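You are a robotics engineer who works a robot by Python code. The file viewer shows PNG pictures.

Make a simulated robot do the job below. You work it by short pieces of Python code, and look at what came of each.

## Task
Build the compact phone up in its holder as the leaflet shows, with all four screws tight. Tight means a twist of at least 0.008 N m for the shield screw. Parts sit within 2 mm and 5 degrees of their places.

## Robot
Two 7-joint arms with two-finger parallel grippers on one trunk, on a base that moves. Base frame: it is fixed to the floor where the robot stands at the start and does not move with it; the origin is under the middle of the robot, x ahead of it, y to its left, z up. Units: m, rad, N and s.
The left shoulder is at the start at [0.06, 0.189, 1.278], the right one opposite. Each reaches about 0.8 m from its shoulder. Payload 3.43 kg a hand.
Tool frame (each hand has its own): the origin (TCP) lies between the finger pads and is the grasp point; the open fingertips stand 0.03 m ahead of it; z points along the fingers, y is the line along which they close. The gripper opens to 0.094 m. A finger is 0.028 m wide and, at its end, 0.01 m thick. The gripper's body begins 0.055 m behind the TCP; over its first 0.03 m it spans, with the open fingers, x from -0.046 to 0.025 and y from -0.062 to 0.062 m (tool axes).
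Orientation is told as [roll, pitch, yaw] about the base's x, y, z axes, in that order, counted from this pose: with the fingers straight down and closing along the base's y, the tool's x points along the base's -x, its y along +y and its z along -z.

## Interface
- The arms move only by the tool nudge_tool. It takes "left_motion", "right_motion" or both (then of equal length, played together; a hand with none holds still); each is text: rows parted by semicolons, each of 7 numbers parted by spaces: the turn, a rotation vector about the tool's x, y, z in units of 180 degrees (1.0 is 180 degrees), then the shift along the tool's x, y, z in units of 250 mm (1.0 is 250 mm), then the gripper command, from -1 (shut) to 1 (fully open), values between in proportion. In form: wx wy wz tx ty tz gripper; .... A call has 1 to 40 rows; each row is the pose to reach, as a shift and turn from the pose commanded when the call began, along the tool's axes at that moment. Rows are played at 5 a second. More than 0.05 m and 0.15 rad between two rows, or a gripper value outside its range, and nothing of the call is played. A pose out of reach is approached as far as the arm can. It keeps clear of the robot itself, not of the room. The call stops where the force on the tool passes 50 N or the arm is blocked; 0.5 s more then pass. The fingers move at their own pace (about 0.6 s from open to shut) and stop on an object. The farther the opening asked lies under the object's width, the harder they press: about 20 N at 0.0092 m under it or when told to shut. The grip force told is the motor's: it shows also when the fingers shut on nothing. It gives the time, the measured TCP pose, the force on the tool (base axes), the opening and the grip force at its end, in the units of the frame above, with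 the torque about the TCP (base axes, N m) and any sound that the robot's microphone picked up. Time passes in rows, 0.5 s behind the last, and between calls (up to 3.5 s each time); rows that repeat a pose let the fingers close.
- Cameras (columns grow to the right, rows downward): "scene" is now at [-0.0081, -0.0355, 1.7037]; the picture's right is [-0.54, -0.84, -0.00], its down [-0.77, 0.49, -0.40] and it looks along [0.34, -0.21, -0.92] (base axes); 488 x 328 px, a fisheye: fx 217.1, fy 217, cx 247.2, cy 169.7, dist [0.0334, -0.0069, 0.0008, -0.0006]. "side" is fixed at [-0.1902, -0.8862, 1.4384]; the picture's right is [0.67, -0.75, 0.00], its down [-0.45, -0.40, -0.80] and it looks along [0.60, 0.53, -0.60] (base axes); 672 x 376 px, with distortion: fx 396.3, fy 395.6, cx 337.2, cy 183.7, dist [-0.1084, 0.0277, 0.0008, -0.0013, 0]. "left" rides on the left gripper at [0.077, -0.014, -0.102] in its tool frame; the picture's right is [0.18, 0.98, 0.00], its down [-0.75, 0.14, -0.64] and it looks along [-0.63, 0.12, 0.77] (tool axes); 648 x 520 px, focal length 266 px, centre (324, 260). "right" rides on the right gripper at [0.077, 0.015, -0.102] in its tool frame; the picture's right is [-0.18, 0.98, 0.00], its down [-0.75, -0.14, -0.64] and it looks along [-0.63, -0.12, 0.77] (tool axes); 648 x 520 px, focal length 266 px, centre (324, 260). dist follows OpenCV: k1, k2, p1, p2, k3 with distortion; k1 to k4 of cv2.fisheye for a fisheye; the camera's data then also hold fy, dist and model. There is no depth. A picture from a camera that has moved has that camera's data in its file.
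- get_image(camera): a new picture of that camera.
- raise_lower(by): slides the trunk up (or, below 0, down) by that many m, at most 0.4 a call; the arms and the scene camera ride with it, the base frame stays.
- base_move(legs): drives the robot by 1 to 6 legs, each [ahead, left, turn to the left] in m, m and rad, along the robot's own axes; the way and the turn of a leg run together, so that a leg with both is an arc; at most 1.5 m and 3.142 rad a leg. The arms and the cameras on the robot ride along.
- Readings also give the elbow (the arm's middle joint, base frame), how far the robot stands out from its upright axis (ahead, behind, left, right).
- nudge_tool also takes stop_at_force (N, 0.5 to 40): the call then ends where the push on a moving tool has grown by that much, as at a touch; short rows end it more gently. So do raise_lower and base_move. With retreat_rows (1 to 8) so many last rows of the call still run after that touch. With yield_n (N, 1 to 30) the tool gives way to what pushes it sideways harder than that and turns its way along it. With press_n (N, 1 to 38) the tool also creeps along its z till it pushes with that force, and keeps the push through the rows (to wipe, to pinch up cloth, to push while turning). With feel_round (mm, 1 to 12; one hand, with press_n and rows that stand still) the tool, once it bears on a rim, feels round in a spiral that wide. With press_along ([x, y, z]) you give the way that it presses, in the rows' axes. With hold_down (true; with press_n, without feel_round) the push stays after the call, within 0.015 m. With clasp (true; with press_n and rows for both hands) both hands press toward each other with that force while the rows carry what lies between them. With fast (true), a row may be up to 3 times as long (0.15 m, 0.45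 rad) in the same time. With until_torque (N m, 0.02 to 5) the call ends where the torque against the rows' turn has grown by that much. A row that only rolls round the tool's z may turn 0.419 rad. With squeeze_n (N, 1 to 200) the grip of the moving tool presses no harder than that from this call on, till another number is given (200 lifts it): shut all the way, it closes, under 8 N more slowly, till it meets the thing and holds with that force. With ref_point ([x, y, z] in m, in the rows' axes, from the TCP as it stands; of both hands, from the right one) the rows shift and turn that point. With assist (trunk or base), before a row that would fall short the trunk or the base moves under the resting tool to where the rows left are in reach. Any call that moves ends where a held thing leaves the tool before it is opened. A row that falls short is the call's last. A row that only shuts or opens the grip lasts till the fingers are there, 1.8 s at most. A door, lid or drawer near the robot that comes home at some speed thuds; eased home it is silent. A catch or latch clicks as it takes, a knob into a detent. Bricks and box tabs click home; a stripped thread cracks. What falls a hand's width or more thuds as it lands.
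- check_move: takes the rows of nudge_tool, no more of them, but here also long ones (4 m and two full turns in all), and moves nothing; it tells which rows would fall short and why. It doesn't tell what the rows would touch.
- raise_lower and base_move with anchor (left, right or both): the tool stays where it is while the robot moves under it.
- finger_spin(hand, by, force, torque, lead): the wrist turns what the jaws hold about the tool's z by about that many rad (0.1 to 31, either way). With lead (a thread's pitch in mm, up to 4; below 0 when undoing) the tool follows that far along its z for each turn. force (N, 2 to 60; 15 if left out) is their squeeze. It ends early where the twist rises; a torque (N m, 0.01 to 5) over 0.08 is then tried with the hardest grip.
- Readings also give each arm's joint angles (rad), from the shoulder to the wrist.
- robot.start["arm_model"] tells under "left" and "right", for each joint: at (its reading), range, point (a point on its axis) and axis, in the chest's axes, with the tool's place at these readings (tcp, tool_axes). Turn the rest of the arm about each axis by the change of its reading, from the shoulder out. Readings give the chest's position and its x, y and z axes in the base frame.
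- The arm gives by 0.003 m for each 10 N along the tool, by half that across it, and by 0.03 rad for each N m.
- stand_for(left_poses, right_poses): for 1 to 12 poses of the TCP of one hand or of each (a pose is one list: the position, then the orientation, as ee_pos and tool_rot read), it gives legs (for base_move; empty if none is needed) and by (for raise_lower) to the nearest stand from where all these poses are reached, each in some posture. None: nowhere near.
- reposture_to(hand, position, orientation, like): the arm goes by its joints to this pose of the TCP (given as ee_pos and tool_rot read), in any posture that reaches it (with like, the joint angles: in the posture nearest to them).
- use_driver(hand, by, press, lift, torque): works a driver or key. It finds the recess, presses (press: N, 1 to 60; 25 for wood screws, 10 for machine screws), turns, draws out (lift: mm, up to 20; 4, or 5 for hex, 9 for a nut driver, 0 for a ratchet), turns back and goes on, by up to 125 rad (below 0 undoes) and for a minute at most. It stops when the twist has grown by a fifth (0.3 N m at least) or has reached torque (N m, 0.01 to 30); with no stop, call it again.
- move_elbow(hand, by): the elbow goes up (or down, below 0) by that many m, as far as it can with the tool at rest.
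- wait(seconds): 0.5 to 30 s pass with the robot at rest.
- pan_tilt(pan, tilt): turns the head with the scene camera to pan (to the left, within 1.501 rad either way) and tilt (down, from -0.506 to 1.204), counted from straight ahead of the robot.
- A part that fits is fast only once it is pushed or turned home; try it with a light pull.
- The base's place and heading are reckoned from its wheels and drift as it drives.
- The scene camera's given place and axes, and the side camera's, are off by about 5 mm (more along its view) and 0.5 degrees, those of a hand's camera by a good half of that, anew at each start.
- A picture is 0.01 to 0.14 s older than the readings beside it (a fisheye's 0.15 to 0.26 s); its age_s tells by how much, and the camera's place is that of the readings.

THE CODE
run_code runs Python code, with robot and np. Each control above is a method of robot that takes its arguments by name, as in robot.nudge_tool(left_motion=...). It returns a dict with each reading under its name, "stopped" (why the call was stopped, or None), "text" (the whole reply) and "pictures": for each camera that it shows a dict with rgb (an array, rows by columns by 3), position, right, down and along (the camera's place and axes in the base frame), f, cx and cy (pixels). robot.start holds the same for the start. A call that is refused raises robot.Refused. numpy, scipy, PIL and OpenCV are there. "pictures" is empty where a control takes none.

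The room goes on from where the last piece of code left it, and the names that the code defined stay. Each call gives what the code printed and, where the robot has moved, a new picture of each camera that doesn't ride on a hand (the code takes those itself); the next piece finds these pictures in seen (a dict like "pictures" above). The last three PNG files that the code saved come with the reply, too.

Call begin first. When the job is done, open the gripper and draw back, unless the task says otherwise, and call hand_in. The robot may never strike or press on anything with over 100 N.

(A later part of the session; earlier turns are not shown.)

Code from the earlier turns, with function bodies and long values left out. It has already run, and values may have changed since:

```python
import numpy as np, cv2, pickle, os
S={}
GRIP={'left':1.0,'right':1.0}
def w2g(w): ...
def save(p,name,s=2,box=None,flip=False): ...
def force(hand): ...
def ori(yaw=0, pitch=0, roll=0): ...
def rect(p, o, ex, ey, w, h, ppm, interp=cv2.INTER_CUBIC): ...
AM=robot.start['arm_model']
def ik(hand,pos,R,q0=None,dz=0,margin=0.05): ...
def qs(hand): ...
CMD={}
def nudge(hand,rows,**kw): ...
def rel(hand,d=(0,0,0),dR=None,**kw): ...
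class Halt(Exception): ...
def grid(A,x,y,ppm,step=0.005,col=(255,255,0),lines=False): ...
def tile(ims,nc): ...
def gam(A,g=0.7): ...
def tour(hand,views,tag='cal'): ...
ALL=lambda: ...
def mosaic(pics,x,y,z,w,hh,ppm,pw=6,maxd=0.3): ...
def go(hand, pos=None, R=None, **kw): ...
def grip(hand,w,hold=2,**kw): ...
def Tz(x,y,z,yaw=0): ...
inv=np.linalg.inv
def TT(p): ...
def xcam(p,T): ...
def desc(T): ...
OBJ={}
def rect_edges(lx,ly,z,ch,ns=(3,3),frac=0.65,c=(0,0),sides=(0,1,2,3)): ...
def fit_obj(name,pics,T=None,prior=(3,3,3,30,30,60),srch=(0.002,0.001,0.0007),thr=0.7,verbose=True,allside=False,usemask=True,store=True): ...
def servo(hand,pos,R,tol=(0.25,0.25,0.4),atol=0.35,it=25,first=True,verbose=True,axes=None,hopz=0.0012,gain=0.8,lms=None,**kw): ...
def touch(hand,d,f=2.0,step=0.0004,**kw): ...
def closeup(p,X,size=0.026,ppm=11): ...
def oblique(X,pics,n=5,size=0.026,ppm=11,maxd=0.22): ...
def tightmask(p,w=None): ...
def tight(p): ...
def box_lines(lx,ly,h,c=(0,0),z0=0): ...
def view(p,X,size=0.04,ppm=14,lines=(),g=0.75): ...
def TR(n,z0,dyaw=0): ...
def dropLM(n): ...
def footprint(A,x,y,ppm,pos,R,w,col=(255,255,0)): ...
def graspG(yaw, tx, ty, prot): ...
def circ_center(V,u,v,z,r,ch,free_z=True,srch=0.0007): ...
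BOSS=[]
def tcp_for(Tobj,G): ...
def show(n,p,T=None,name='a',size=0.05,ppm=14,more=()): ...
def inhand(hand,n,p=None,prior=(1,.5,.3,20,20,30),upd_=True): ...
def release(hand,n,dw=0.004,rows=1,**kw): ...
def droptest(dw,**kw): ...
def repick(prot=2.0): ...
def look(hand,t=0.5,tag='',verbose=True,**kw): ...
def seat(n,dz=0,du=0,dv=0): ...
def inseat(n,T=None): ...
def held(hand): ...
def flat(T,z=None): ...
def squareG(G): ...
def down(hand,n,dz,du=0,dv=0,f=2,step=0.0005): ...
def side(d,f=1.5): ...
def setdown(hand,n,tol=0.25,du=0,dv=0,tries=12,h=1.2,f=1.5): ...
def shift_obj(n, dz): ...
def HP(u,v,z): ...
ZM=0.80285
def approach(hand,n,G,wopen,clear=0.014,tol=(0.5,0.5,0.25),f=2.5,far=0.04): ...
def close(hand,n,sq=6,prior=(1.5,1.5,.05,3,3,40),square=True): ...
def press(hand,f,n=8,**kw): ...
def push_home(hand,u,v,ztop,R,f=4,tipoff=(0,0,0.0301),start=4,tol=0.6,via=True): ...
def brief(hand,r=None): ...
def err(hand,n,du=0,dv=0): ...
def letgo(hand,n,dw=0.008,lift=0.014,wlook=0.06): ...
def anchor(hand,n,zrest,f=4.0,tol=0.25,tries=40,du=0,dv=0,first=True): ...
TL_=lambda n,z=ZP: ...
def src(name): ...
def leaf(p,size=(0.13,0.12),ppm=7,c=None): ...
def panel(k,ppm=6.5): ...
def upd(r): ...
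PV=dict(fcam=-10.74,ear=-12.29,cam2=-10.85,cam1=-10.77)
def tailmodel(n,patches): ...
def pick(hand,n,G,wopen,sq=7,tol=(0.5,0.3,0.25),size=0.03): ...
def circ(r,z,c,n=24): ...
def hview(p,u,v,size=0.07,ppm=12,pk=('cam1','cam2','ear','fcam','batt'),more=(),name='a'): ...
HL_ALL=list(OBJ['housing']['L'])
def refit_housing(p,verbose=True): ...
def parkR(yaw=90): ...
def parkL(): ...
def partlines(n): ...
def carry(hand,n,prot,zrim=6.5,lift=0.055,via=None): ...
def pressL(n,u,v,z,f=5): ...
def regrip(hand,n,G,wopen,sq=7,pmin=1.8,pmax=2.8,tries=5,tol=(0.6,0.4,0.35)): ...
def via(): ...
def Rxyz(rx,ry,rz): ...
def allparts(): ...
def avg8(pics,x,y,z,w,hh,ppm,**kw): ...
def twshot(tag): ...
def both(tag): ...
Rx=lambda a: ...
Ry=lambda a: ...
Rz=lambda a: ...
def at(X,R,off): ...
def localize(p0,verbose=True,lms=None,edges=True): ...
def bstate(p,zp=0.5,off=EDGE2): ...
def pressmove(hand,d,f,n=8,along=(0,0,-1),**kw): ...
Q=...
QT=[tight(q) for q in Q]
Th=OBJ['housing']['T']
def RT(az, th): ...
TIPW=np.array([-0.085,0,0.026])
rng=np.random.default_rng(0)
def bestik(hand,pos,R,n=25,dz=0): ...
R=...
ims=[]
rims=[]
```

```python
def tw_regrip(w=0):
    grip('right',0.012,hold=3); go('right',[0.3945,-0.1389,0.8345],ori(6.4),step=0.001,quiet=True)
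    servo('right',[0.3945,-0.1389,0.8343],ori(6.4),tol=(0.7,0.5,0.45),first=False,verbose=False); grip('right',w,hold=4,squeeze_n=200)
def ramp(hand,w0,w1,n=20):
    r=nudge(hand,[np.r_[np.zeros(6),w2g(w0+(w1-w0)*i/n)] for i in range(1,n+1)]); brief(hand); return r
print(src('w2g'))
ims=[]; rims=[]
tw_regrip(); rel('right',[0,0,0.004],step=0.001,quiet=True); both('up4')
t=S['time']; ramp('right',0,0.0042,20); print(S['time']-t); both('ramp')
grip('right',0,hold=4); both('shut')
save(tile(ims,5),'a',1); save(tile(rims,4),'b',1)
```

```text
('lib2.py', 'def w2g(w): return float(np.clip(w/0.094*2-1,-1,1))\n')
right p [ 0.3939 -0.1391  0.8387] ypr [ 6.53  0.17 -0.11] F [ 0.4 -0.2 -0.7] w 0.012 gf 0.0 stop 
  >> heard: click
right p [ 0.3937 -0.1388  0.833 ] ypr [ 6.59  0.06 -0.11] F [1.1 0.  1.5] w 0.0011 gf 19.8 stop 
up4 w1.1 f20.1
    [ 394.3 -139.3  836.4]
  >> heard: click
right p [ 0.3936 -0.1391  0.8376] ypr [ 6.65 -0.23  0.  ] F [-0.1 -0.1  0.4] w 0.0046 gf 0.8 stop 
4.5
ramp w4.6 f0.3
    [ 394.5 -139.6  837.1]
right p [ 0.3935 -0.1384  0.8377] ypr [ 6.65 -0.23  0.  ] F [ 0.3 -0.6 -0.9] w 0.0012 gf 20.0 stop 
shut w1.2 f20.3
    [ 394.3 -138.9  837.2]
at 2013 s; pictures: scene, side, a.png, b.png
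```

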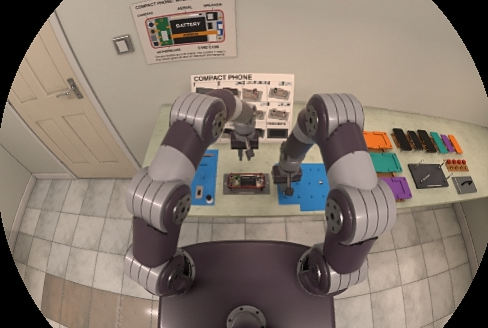

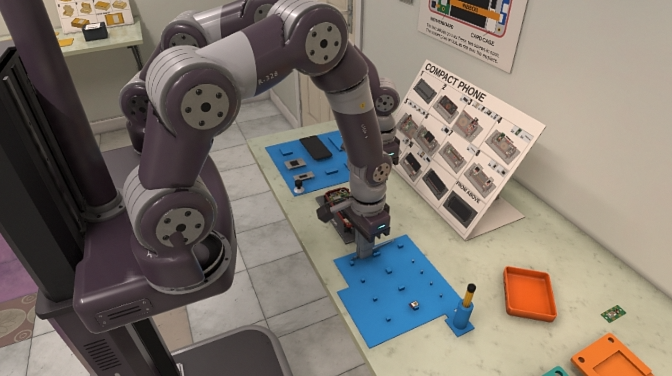

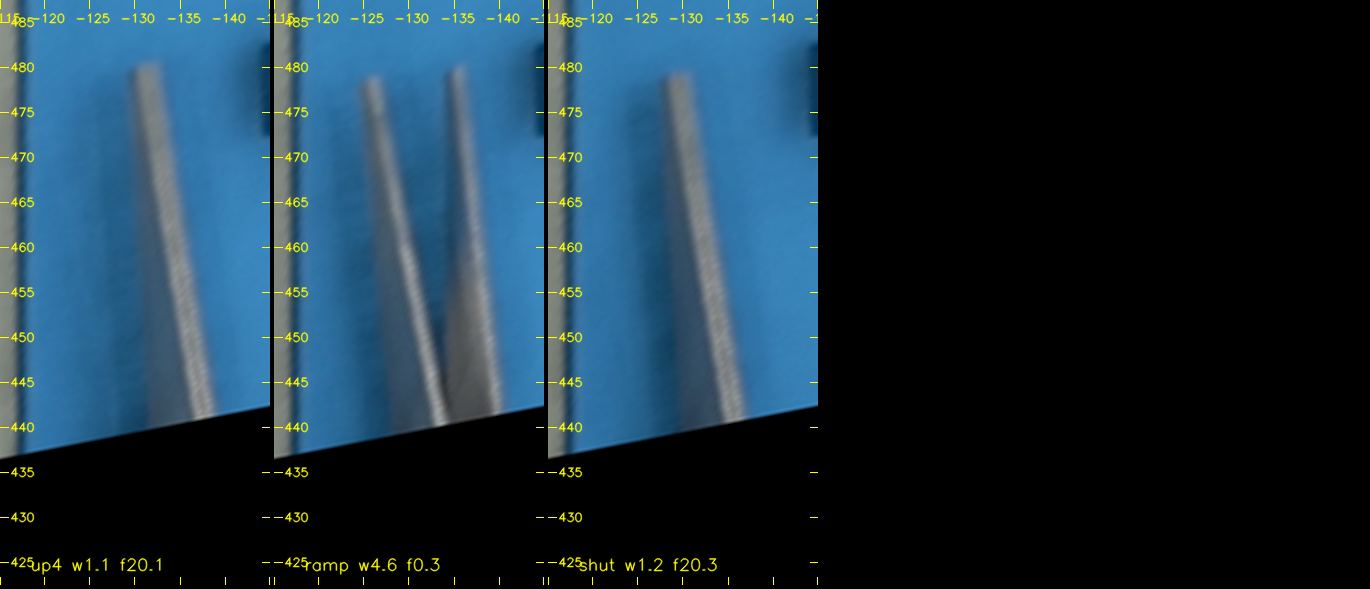

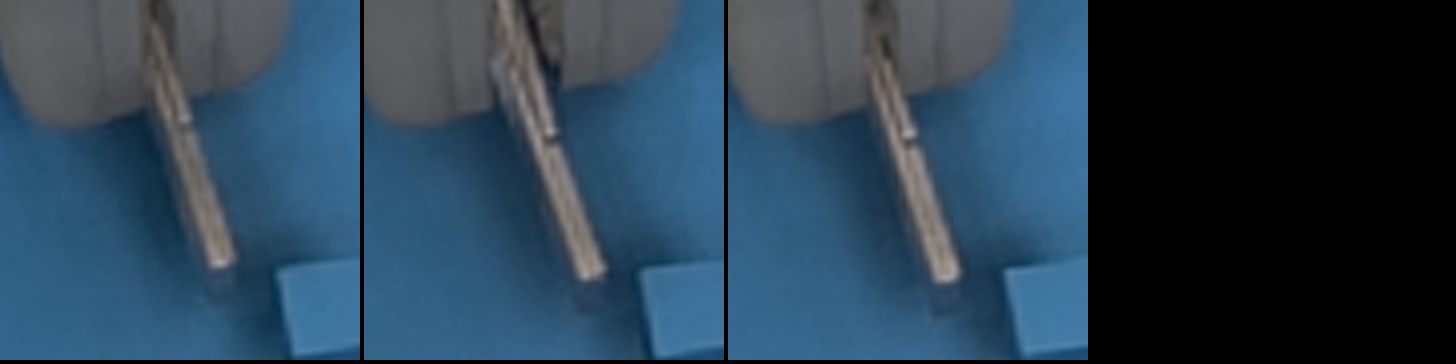

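```python
ims=[]; rims=[]
tw_regrip(); rel('right',[0,0,0.004],step=0.001,quiet=True); both('up4')
t=S['time']; grip('right',0.0032,hold=0); print(S['time']-t); both('3.2')
grip('right',0,hold=4); both('shut')
save(tile(ims,5),'a',1); save(tile(rims,4),'b',1)
```

```text
right p [ 0.3933 -0.1388  0.8378] ypr [ 6.65 -0.29 -0.  ] F [ 0.5 -0.3 -0.5] w 0.0122 gf 0.1 stop 
  >> heard: click
right p [ 0.3945 -0.1385  0.8343] ypr [ 6.36  0.29 -0.  ] F [ 0.7 -0.8  2.1] w 0.0012 gf 20.3 stop 
up4 w1.2 f19.9
    [ 395.2 -138.5  836.4]
  >> heard: click
right p [ 0.3953 -0.1387  0.8355] ypr [6.42 0.11 0.11] F [-0.2  0.8  0.7] w 0.0032 gf 1.8 stop 
0.599999999999909
3.2 w3.2 f1.8
    [ 395.1 -138.8  836.4]
right p [ 0.3959 -0.14    0.8377] ypr [ 6.47 -0.    0.11] F [1.1 0.  0.9] w 0.0012 gf 19.7 stop 
shut w1.2 f20.2
    [ 395.1 -139.2  836.5]
at 2024 s; pictures: scene, side, a.png, b.png
```

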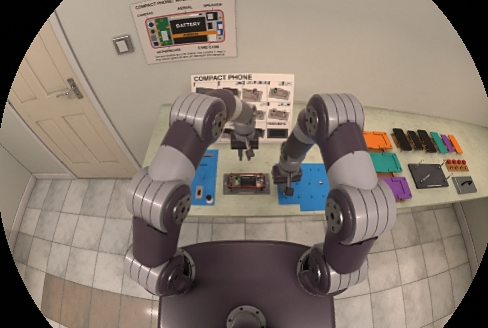

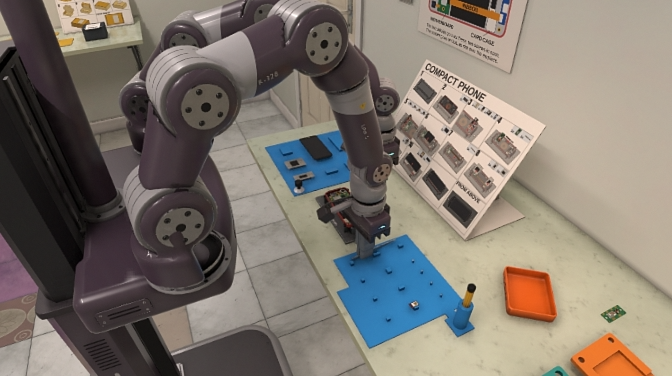

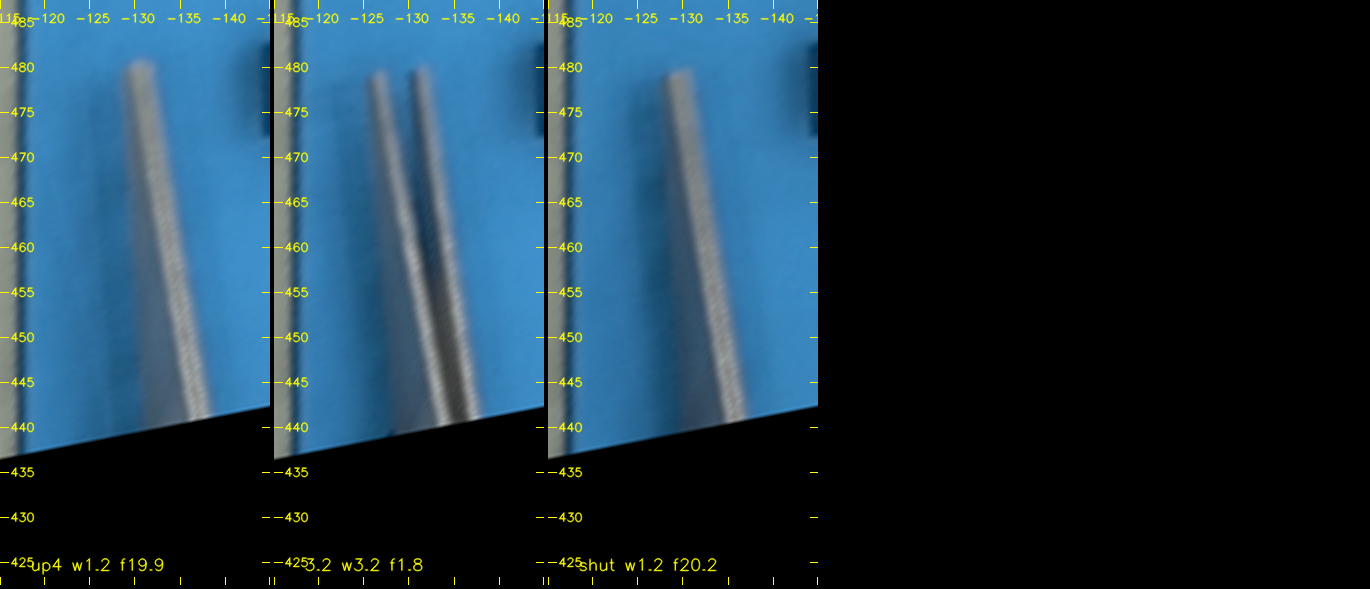

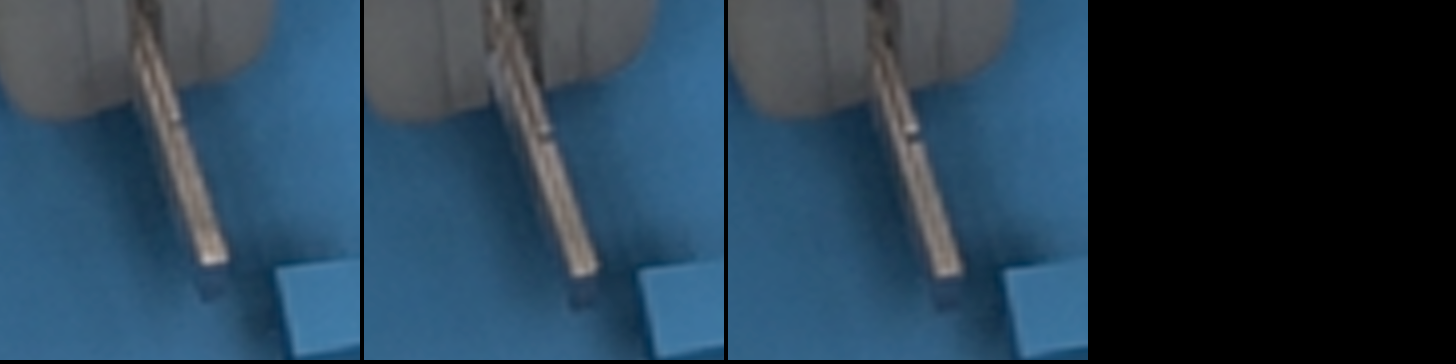

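```python
def RTW(az,th): return Rz(az)@Ry(th)@ori(180)
TIPW=np.array([0.072,0,0.0265])
for nm,az,th,X in (('grasp',90,0,[0.50,0.06,0.8044]),('ear',31,15,HP(-23,42,7)),('ear',31,25,HP(-23,42,7)),('cam2',81,45,HP(2,43,5)),('cam1',90,45,HP(17,45,1.5)),('cam1',90,55,HP(17,45,1.5)),('fcam',90,45,HP(-20,45,1.5)),('lay',90,45,[0.53,0.07,0.802]),('lay',90,0,[0.565,0.07,0.8044])):
    R=RTW(az,th); pos=at(X,R,TIPW); q0=np.array([-0.4,0.6,0.5,1.4,0,0.6,np.radians(az-180)+0.4]); q,e,a=ik('left',pos,R,q0,margin=0.08)
    print(nm,az,th,np.round(pos,3),np.round(q,2),round(e,1),round(a,1))
print(AM['left']['range'])
```

```text
grasp 90 0 [ 0.5   -0.012  0.831] [-0.43  0.87  0.4   1.16 -0.    0.71 -1.14] 0.0 0.0
ear 31 15 [0.342 0.008 0.877] [-0.44  0.38  0.64  1.66  0.37  0.64 -2.47] 0.0 0.0
ear 31 25 [0.349 0.013 0.887] [-0.35  0.46  0.6   1.57  0.45  0.85 -2.61] 0.0 0.0
cam2 81 45 [0.416 0.01  0.9  ] [-0.1   0.6   0.46  1.68  1.15  0.88 -2.61] 0.0 0.0
cam1 90 45 [0.436 0.011 0.897] [-0.09  0.31  1.03  1.27  1.16  0.87 -2.42] 0.0 0.0
cam1 90 55 [0.436 0.024 0.901] [-0.03  0.97 -0.21  2.13  1.43  0.88 -2.83] 3.0 5.4
fcam 90 45 [0.399 0.011 0.897] [-0.1   0.15  1.17  1.34  1.21  0.85 -2.48] 0.0 0.0
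lay 90 45 [0.53  0.038 0.872] [-0.02  1.16 -0.21  1.65  1.11  0.88 -2.42] 1.9 1.8
lay 90 0 [ 0.565 -0.002  0.831] [-0.36  1.32 -0.21  1.15 -0.    0.88 -1.2 ] 0.1 0.0
[[-2.25147, 2.25147], [-0.31416, 2.70526], [-0.45379, 1.65806], [0.03491, 2.56563], [-2.86234, 2.86234], [-2.00713, 0.95993], [-3.00197, 3.00197]]
at 2024 s; pictures: none, as the robot has not moved
```

```python
go('left',[0.49,0.10,0.92],ori(0),quiet=True); parkL()
tw_regrip(); p=look('right'); zt=p['tcpv'][0][2]-ZM
rel('right',[0,0,0.008],step=0.002,quiet=True); rel('right',[0,0,0.06],quiet=True)
go('right',[0.50,-0.10,0.90],ori(50),quiet=True); go('right',[0.50,-0.0255,0.87],ori(90),quiet=True)
p=servo('right',[0.50,-0.0255,0.8+zt+0.005],ori(90),tol=1.0)
go('right',[0.50,-0.0255,0.8+zt-0.001],ori(90),step=0.0006,stop_at_force=1.5,quiet=True,ok=True)
grip('right',0.014,hold=3); rel('right',[0,0,0.025],step=0.004,quiet=True); grip('right',0.07)
TW2=tour('right',[(0.50,0.0,0.86,90,0,0),(0.50,0.06,0.86,90,0,0),(0.52,0.04,0.86,0,0,0)])
A=mosaic(TW2,0.50,0.0,0.8085,0.14,0.03,10); A=A[0] if isinstance(A,tuple) else A
save(grid(np.clip(A,0,255).astype(np.uint8),0.50,0.0,10,0.005),'a',1)
rel('right',[0,0,0.05],quiet=True); go('right',[0.42,-0.22,0.92],ori(0),quiet=True)
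```

```text
right p [ 0.3945 -0.1387  0.8363] ypr [ 6.47 -0.11  0.11] F [-0.  -0.4  0.4] w 0.012 gf 0.0 stop 
  >> heard: click
right p [ 0.3949 -0.1382  0.8349] ypr [ 6.47 -0.11  0.  ] F [ 0.5  0.1 -0.2] w 0.0013 gf 19.8 stop 
  loc right 1382 n 42 med 0.13 d [ 0.62 -0.05  0.17  1.01  0.45  0.55] sd [0.03 0.05 0.04] tcp [ 395.21 -138.51  834.11] [ 6.51 -0.19  0.06]
  servo right it 1 ok err mm [-0.75 -0.06  0.64] deg [-0.3  -0.21 -0.07] sd [0.03 0.02 0.03] id 1384 F [ 0.2  0.5 -0.4]
right p [ 0.4996 -0.0254  0.8303] ypr [89.95 -0.11 -0.06] F [ 0.8  0.  -0.2] w 0.0013 gf 19.8 stop stopped in row 12 (right hand): the force on the tool change
right p [ 0.4999 -0.0243  0.8312] ypr [89.95 -0.11  0.06] F [-0.2 -0.4  0. ] w 0.0139 gf 0.2 stop 
right p [ 0.5008 -0.0245  0.8559] ypr [90.01 -0.11  0.06] F [-0.6 -0.1  0.4] w 0.0699 gf 0.0 stop 
  loc right 1385 n 134 med 0.16 d [ 0.5  -0.6   0.41 -0.65  0.52 -1.24] sd [0.04 0.03 0.03] tcp [500.28   0.94 862.19] [89.96  0.15  0.15]
  loc right 1386 n 79 med 0.16 d [ 0.05  0.31  0.39 -0.34 -1.02  0.07] sd [0.05 0.04 0.04] tcp [497.56  57.58 859.57] [89.88  0.04 -0.19]
  loc right 1387 n 105 med 0.13 d [ 0.91 -1.22 -0.37 -0.56 -0.14 -0.24] sd [0.04 0.04 0.03] tcp [522.29  41.71 859.37] [ 0.17 -0.07  0.06]
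at 2059 s; pictures: scene, side, a.png
```

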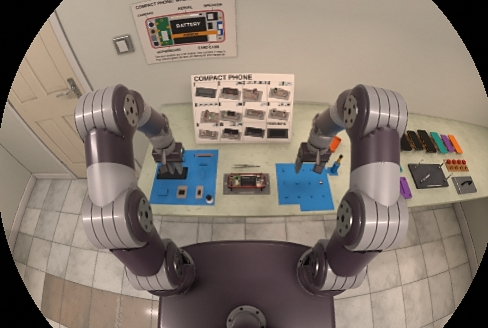

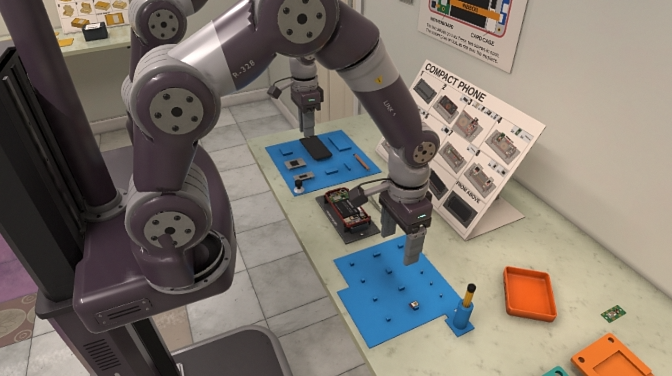

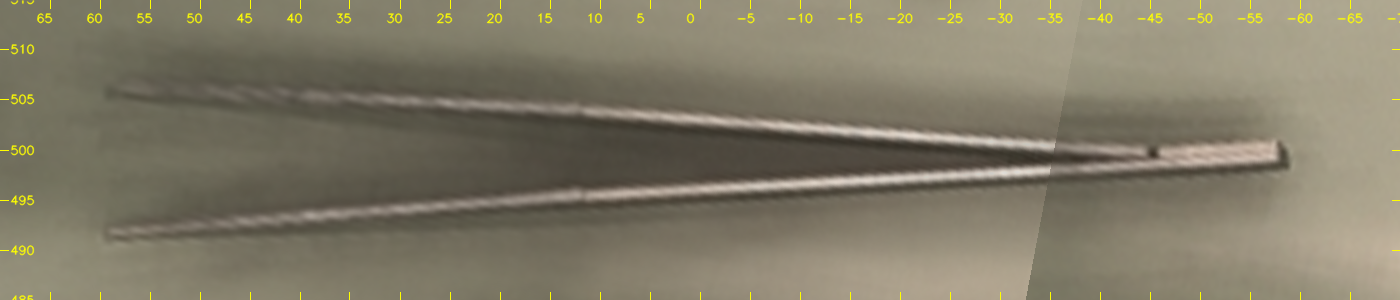

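```python
RW0=RTW(90,0)
def twview(p,ppm=16,mark=None,w=0.03,hh=0.04,c=0.063):
    t,R=p['tcpv']; A=gam(rect(p,t+R@[c,0,0.0267],R[:,1],-R[:,0],w,hh,ppm),0.8).copy(); H,W=A.shape[:2]
    for k in range(-14,15,2):
        u=int(round((W-1)/2+k*ppm)); cv2.line(A,(u,0),(u,8),(255,255,0),1); cv2.putText(A,str(k),(u-8,20),0,0.35,(255,255,0),1,cv2.LINE_AA)
    for k in range(44,84,2):
        v=int(round((H-1)/2-(k-c*1e3)*ppm)); cv2.line(A,(0,v),(8,v),(255,255,0),1); cv2.putText(A,str(k),(10,v+4),0,0.35,(255,255,0),1,cv2.LINE_AA)
    return A
def tw_take(x,y,az=90,w=0.0055):
    R=RTW(az,0)
    go('left',[x,y,0.87],R,grip=w2g(0.016),quiet=True)
    servo('left',[x,y,0.845],R,tol=(0.6,0.8,1),verbose=False)
    go('left',[x,y,0.8316],R,step=0.0012,stop_at_force=2,quiet=True)
    p=servo('left',[x,y,0.8312],R,tol=(0.4,0.7,0.35),first=False)
    grip('left',w,hold=3,squeeze_n=200); p0=look('left',verbose=False); print('  tcp',np.round(p0['tcpv'][0]*1e3,2))
    rel('left',[0,0,0.008],step=0.002,quiet=True); p1=look('left',verbose=False)
    return p0,p1
go('left',[0.48,0.10,0.92],ori(-60),quiet=True); go('left',[0.4997,-0.0098,0.90],RW0,quiet=True)
p0,p1=tw_take(0.4997,-0.0098)
save(tile([twview(p0),twview(p1)],2),'a',1); save(p1,'b',1.5,flip=True)
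```

```text
servo left it 4 ok err mm [-0.24  0.29  0.02] deg [0.09 0.05 0.03] sd [0.04 0.03 0.04] id 1396 F [ 0.2 -0.4  0.9]
  >> heard: click
left p [ 0.5008 -0.0104  0.8308] ypr [-90.07  -0.17  -0.23] F [-0.1  0.2 -0.2] w 0.0058 gf 0.5 stop 
  tcp [499.72  -9.71 830.87]
at 2078 s; pictures: scene, side, a.png, b.png
```

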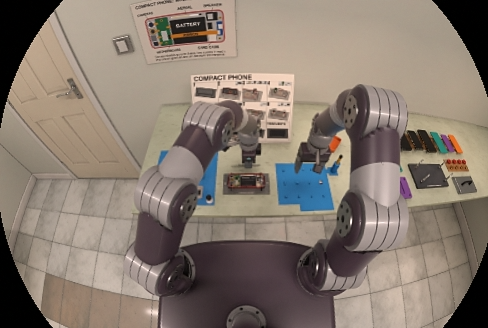

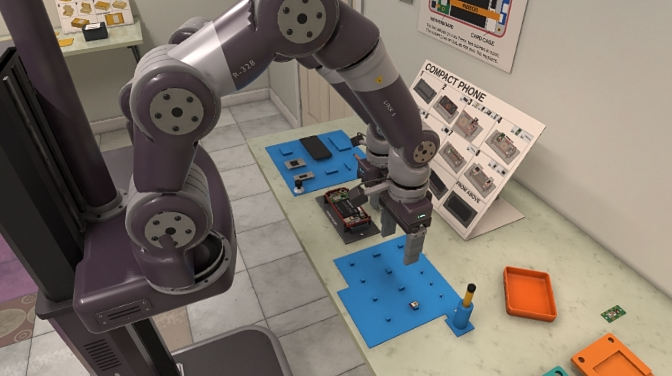

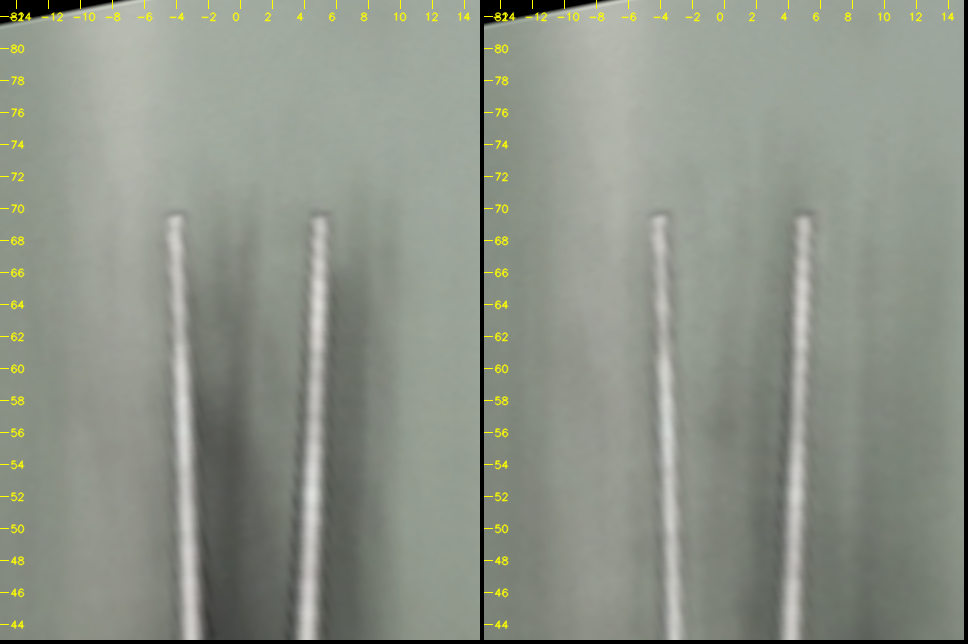

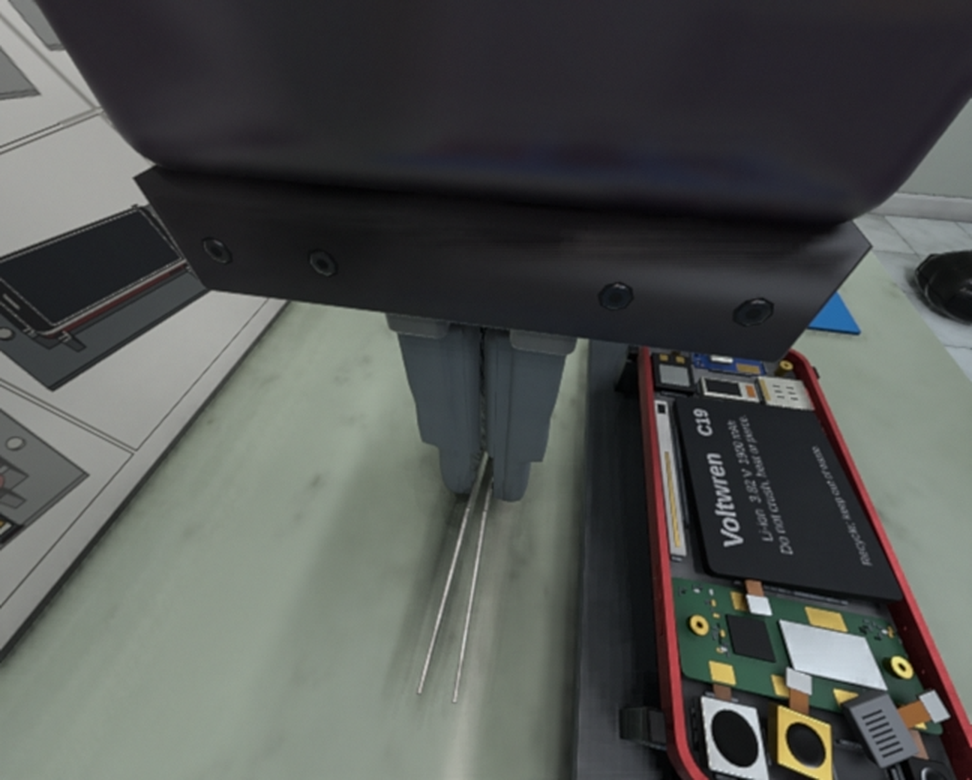

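```python
TIPW=np.array([0.0697,0.0005,0.0265]); GAPW=9.0
def twpose(Tpart,n,thr,over=0.9,dz=0):
    R=Tpart[:3,:3]@RTW(90,thr); X=(Tpart@[0,PV[n]/1e3,(1.5+dz)/1e3,1])[:3]+R[:,0]*over/1e3
    return X,R
def twpts(X,R):
    out=[]
    for s in np.arange(0,60,0.5):
        hh=min(0.9+s*0.0715,4.35); g=GAPW/2-s*(GAPW/2-0.55)/105.5
        for sg in(-1,1):
            for e in(-0.55,0.55): out.append(X+R@(np.array([-s,sg*g+e,hh])/1e3))
    return np.array(out)
def clear_rim(X,R):
    Pp=(np.c_[twpts(X,R),np.ones(len(twpts(X,R)))]@inv(OBJ['housing']['T']).T)[:,:3]*1e3
    m=((np.abs(Pp[:,0])>27.4)&(np.abs(Pp[:,0])<30))|((Pp[:,1]>63.6)&(Pp[:,1]<66.4))
    cb=min([ (Pp[np.hypot(Pp[:,0]-b[0],Pp[:,1]-b[1])<2.8][:,2].min()-5) if (np.hypot(Pp[:,0]-b[0],Pp[:,1]-b[1])<2.8).any() else 99 for b in BOSS[:2]])
    return (Pp[m][:,2].min()-6.5 if m.any() else 99),cb,Pp[:,2].min()
for thr in (8,15,20):
    X,R=twpose(OBJ['ear']['T'],'ear',thr); pos=at(X,R,TIPW)
    print(thr,np.round((inv(OBJ['housing']['T'])@np.r_[X,1])[:3]*1e3,1),np.round(R[:,0],2),np.round(R[:,2],2),np.round(pos,3),np.round(clear_rim(X,R),1))
    q,e,a=ik('left',pos,R,np.array([-0.44,0.38,0.64,1.66,0.37,0.64,-2.47]),margin=0.08); print('   ',np.round(q,2),round(e,1),round(a,1))
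```

```text
8 [-22.   43.5   7. ] [ 0.85  0.41 -0.32] [-0.15 -0.4  -0.9 ] [0.341 0.025 0.879] [-0.8  2.8  4.8]
    [-0.26 -0.11  1.4   1.27  0.68  0.75 -2.92] 0.0 0.0
15 [-22.   43.5   6.9] [ 0.83  0.35 -0.43] [-0.25 -0.45 -0.86] [0.345 0.03  0.885] [-0.4  2.8  4.7]
    [-0.22 -0.01  1.33  1.22  0.66  0.88 -2.92] 1.7 1.8
20 [-22.   43.4   6.9] [ 0.81  0.31 -0.5 ] [-0.32 -0.48 -0.82] [0.349 0.033 0.889] [-0.2  2.8  4.7]
    [-0.22  0.16  1.07  1.37  0.66  0.88 -2.92] 4.7 5.5
at 2078 s; pictures: none, as the robot has not moved
```

```python
Te=OBJ['ear']['T']; Xp=(Te@[0,PV['ear']/1e3,0.0015,1])[:3]; print(np.round(Te[:3,:3],2), np.round((inv(OBJ['housing']['T'])@np.r_[Xp,1])[:3]*1e3,1))
for az,th,ro in ((29,20,0),(29,20,7),(29,20,-7),(31,22,6),(31,22,-6)):
    R=RTW(az,th)@Rx(ro); X=Xp+R[:,0]*0.0009; pos=at(X,R,TIPW)
    mis=np.degrees(np.arccos(abs(R[:,1]@Te[:3,0])))
    q,e,a=ik('left',pos,R,np.array([-0.44,0.38,0.64,1.66,0.37,0.64,-2.47]),margin=0.08)
    print(az,th,ro,'mismatch %.1f'%mis,np.round(clear_rim(X,R),1),np.round(q,2),round(e,1),round(a,1))
```

```text
[[ 0.5   0.87  0.03]
 [-0.82  0.46  0.34]
 [ 0.28 -0.19  0.94]] [-22.8  43.1   7.3]
29 20 0 mismatch 16.7 [0.6 1.3 6.2] [-0.39  0.42  0.62  1.61  0.4   0.75 -2.57] 0.0 0.0
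29 20 7 mismatch 23.6 [1.2 0.7 5.6] [-0.43  0.5   0.56  1.55  0.27  0.86 -2.43] 0.0 0.0
29 20 -7 mismatch 10.0 [0.1 2.  5.6] [-0.34  0.34  0.71  1.65  0.57  0.67 -2.76] 0.0 0.0
31 22 6 mismatch 22.3 [1.2 0.8 5.7] [-0.41  0.5   0.56  1.54  0.32  0.88 -2.46] 0.0 0.0
31 22 -6 mismatch 11.2 [0.1 2.  5.7] [-0.33  0.36  0.68  1.63  0.57  0.71 -2.73] 0.0 0.0
at 2078 s; pictures: none, as the robot has not moved
```

```python
RE=RTW(29,24)@Rx(-6); XE=Xp+RE[:,0]*0.0009+Te[:3,0]*0.0006+[0,0,0.0001]
print(np.round(clear_rim(XE,RE),1))
def tiplines():
    L_=[]
    for sg in(-1,1):
        a=TIPW+[0,sg*GAPW/2e3,0]; L_.append((a,a+[-0.012,-sg*0.00045,0])); L_.append((a+[0,-0.0006,0],a+[0,0.0006,0]))
    return L_
def twshow(p,n,X,name='a',size=0.03,ppm=22):
    Tn=OBJ[n]['T']; Tt=TT(p)
    tip=(inv(Tn)@Tt@np.r_[TIPW,1])[:3]*1e3-[0,PV[n],1.5]; print('  tips rel. plug (part axes)',np.round(tip,2))
    save(tile([view(p,X,size,ppm),view(p,X,size,ppm,[(Tn,partlines(n),(0,255,0)),(Tt,tiplines(),(255,0,0))])],2),name,1)
rel('left',[0,0,0.07],step=0.01,quiet=True)
go('left',[0.40,0.0,0.925],RTW(50,10),step=0.015,astep=0.06,quiet=True)
go('left',at(XE+[0,0,0.03],RE,TIPW),RE,step=0.012,astep=0.06,quiet=True)
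p=servo('left',at(XE+[0,0,0.007],RE,TIPW),RE,tol=(0.8,0.8,1),atol=0.5,step=0.006)
refit_housing(p); twshow(p,'ear',Xp); save(twview(p),'b',1); print(qs('left'))
```

```text
[0.6 2.1 5.9]
  servo left it 1 ok err mm [ 0.8   0.1  -0.02] deg [-0.28 -0.25  0.05] sd [0.07 0.06 0.06] id 1400 F [0.3 0.1 0. ]
  housing xyz [418.66  -1.52 825.8 ] rx 0.00 ry 0.00 yaw -0.05 n 21
  tips rel. plug (part axes) [3.17 0.31 6.54]
[-0.305  0.387  0.625  1.656  0.56   0.766 -2.772]
at 2087 s; pictures: scene, side, a.png, b.png
```

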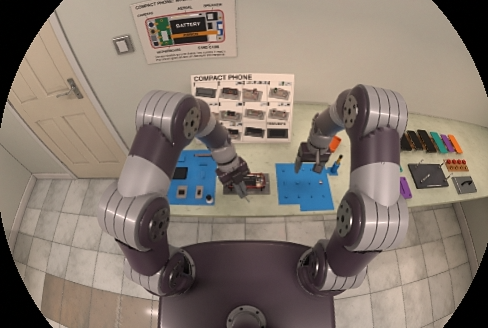

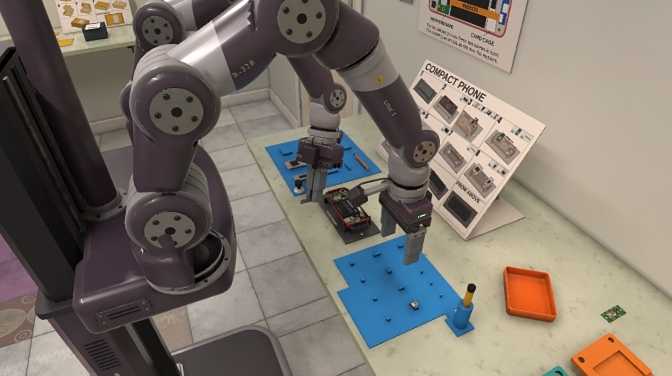

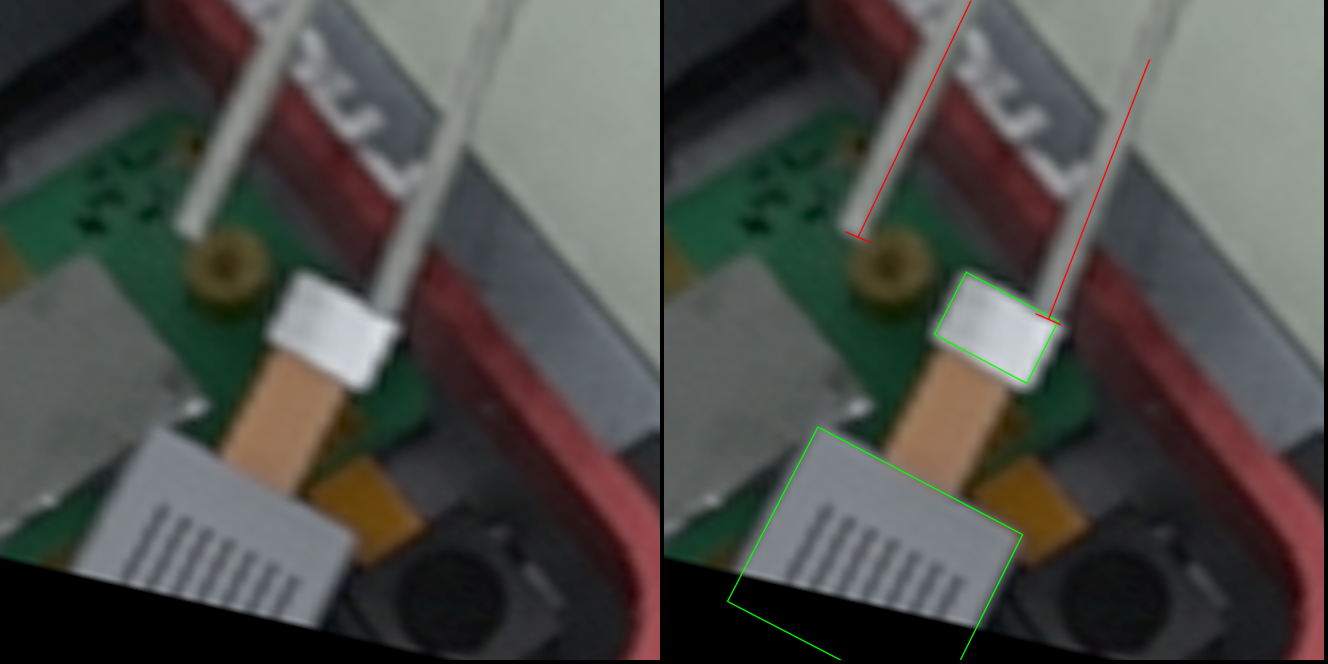

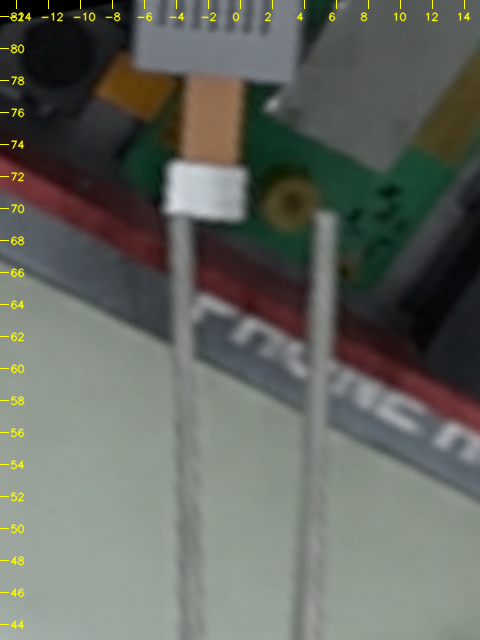

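```python
TIPW[1]=0.0008
RO=Rx(35)@ori(90)
go('right',[0.41,-0.17,0.92],ori(90),grip=1,quiet=True); go('right',[0.40,-0.095,0.895],RO,quiet=True)
pr=look('right'); pl=look('left',0,verbose=False)
def twshow2(pr,pl,n,X,name='b',size=0.036,ppm=18):
    L_=[(OBJ[n]['T'],partlines(n),(0,255,0)),(TT(pl),tiplines(),(255,0,0))]
    save(tile([view(pr,X,size,ppm),view(pr,X,size,ppm,L_)],2),name,1)
twshow2(pr,pl,'ear',Xp+[-0.004,0,0.005])
```

```text
loc right 1401 n 59 med 0.14 d [-0.6   0.63  0.05  0.98  0.36  0.31] sd [0.07 0.06 0.06] tcp [401.13 -95.2  894.59] [90.   35.08  0.  ]
at 2093 s; pictures: scene, side, b.png
```

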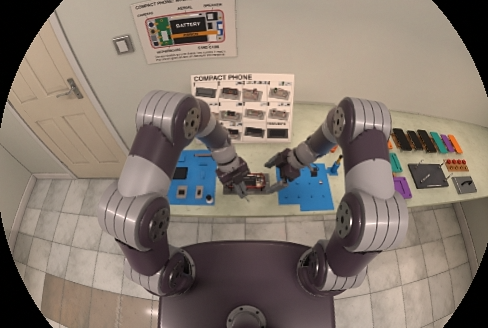

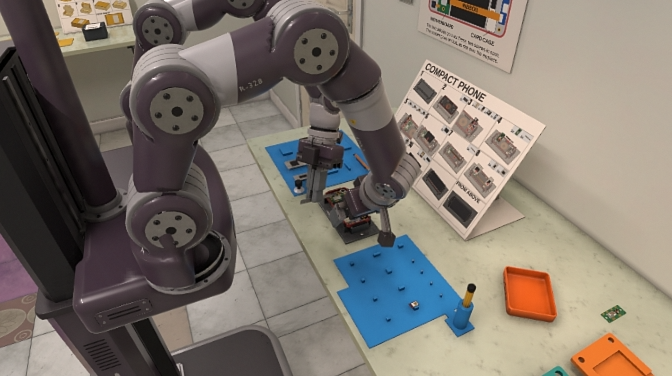

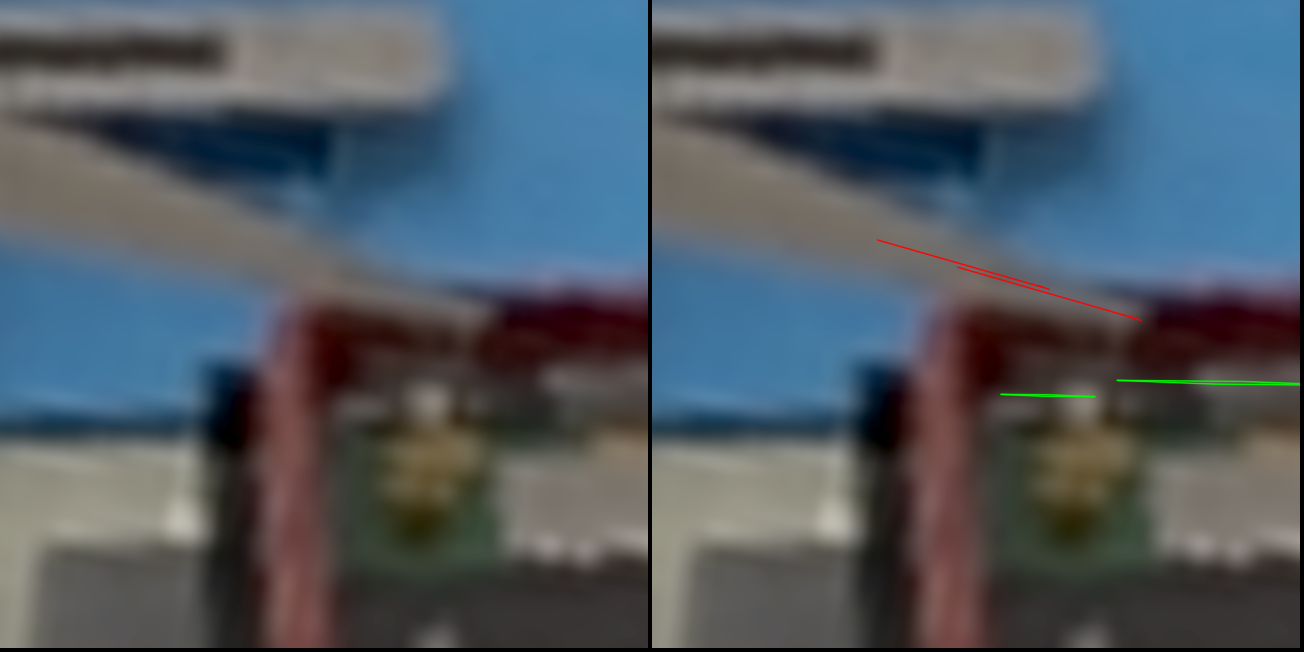

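```python
def servo_pt(hand,X,R,off,tol=(0.4,0.4,0.35),it=30,hop=0.001,gain=0.85,axes=None,verbose=True,first=0.5):
    tol=np.array(tol)*1e-3*np.ones(3)
    for k in range(it+1):
        p=look(hand,first if k==0 else 0,verbose=False); e=np.asarray(X)-(TT(p)@np.r_[off,1])[:3]; ee=e if axes is None else axes.T@e
        ok=(np.abs(ee)<tol).all()
        if ok or k==it: break
        c,Rc=CMD[hand]; g=GRIP[hand]; cn=c+e*(gain if np.abs(e).max()<0.0015 else 1)
        row=lambda q:np.r_[0,0,0,Rc.T@(q-c)/0.25,g]
        r=nudge(hand,([row(cn+[0,0,hop])] if hop else [])+[row(cn)])
        if r['stopped']: raise Halt('servo stopped')
    if verbose: print('  servo_pt it',k,'ok' if ok else 'NOT OK','err',np.round(-e*1e3,2),'F',np.round(force(hand),1))
    return p
XE=Xp+RE[:,0]*0.0009+Te[:3,0]*0.0005+[0,0,0.0001]
p=servo_pt('left',XE+[0,0,0.0035],RE,TIPW,tol=(0.5,0.5,0.6))
rel('left',[0,0,-0.003],step=0.0008,quiet=True)
p=servo_pt('left',XE,RE,TIPW,tol=(0.55,0.55,0.35),hop=0.0008)
twshow(p,'ear',Xp); pr=look('right',0,verbose=False); twshow2(pr,p,'ear',Xp)
```

```text
servo_pt it 2 ok err [ 0.34 -0.44 -0.23] F [-0.6  1.2 -0.4]
  servo_pt it 2 ok err [-0.17 -0.41 -0.23] F [ 0.1 -0.5  0.2]
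  tips rel. plug (part axes) [ 0.65  0.57 -0.46]
at 2098 s; pictures: scene, side, a.png, b.png
```

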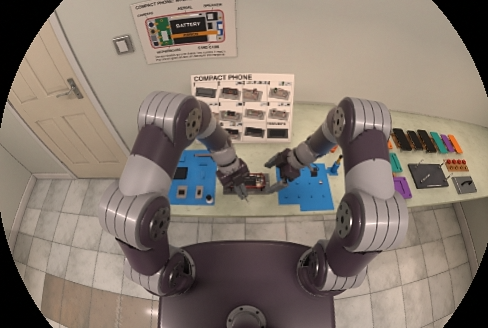

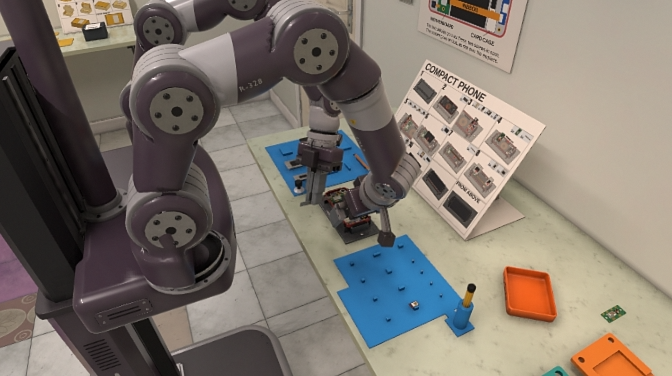

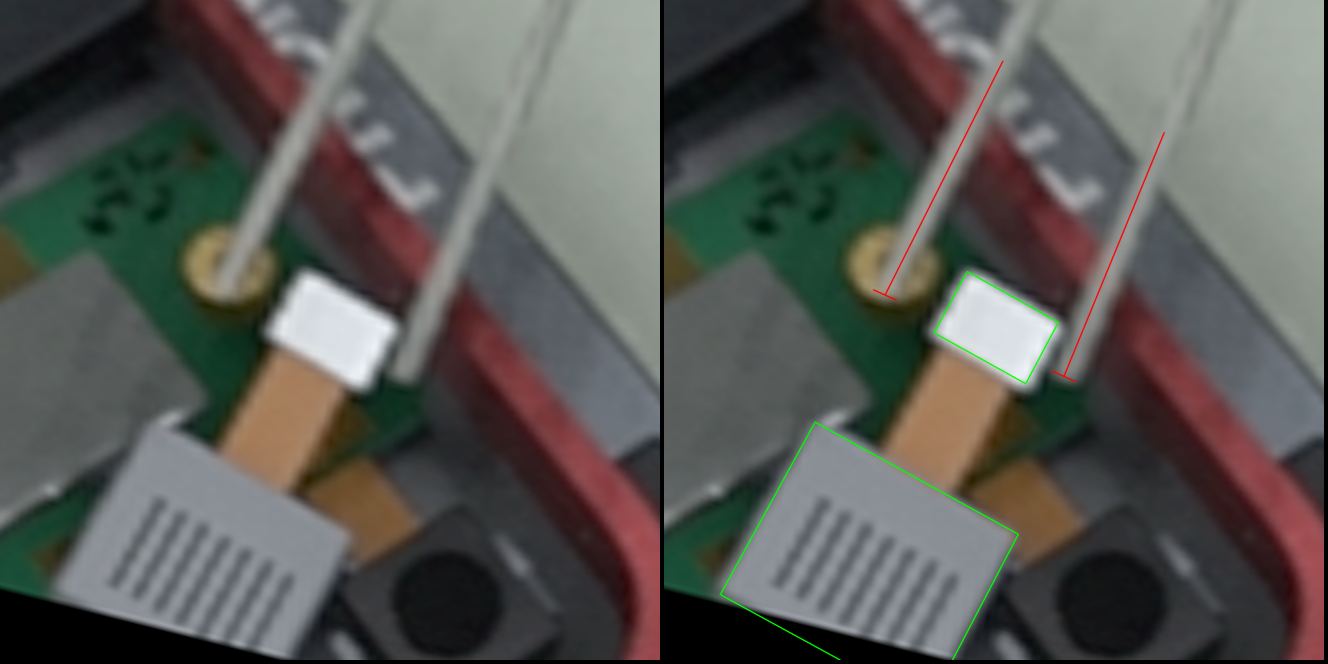

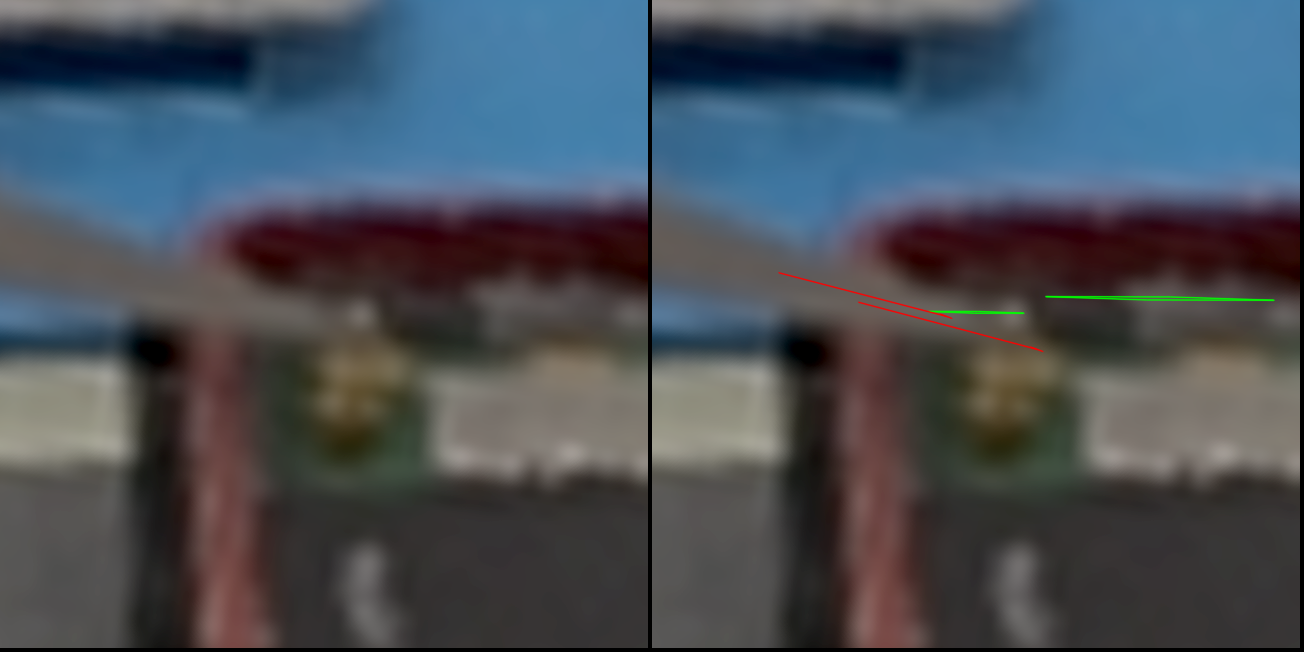

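```python
grip('left',0,hold=5,squeeze_n=5); p0=look('left',verbose=False)
rel('left',[0,0,0.006],step=0.001,quiet=True); p1=look('left',verbose=False); pr=look('right',0,verbose=False)
save(tile([twview(p0,c=0.069,hh=0.028,ppm=20),twview(p1,c=0.069,hh=0.028,ppm=20),view(pr,Xp+[0,0,0.004],0.036,15.5)],3),'a',1)
```

```text
>> heard: click
left p [0.3486 0.0191 0.8847] ypr [-151.2    24.01    6.36] F [ 0.5  0.6 -0.7] w 0.0035 gf 6.4 stop
at 2102 s; pictures: scene, side, a.png
```

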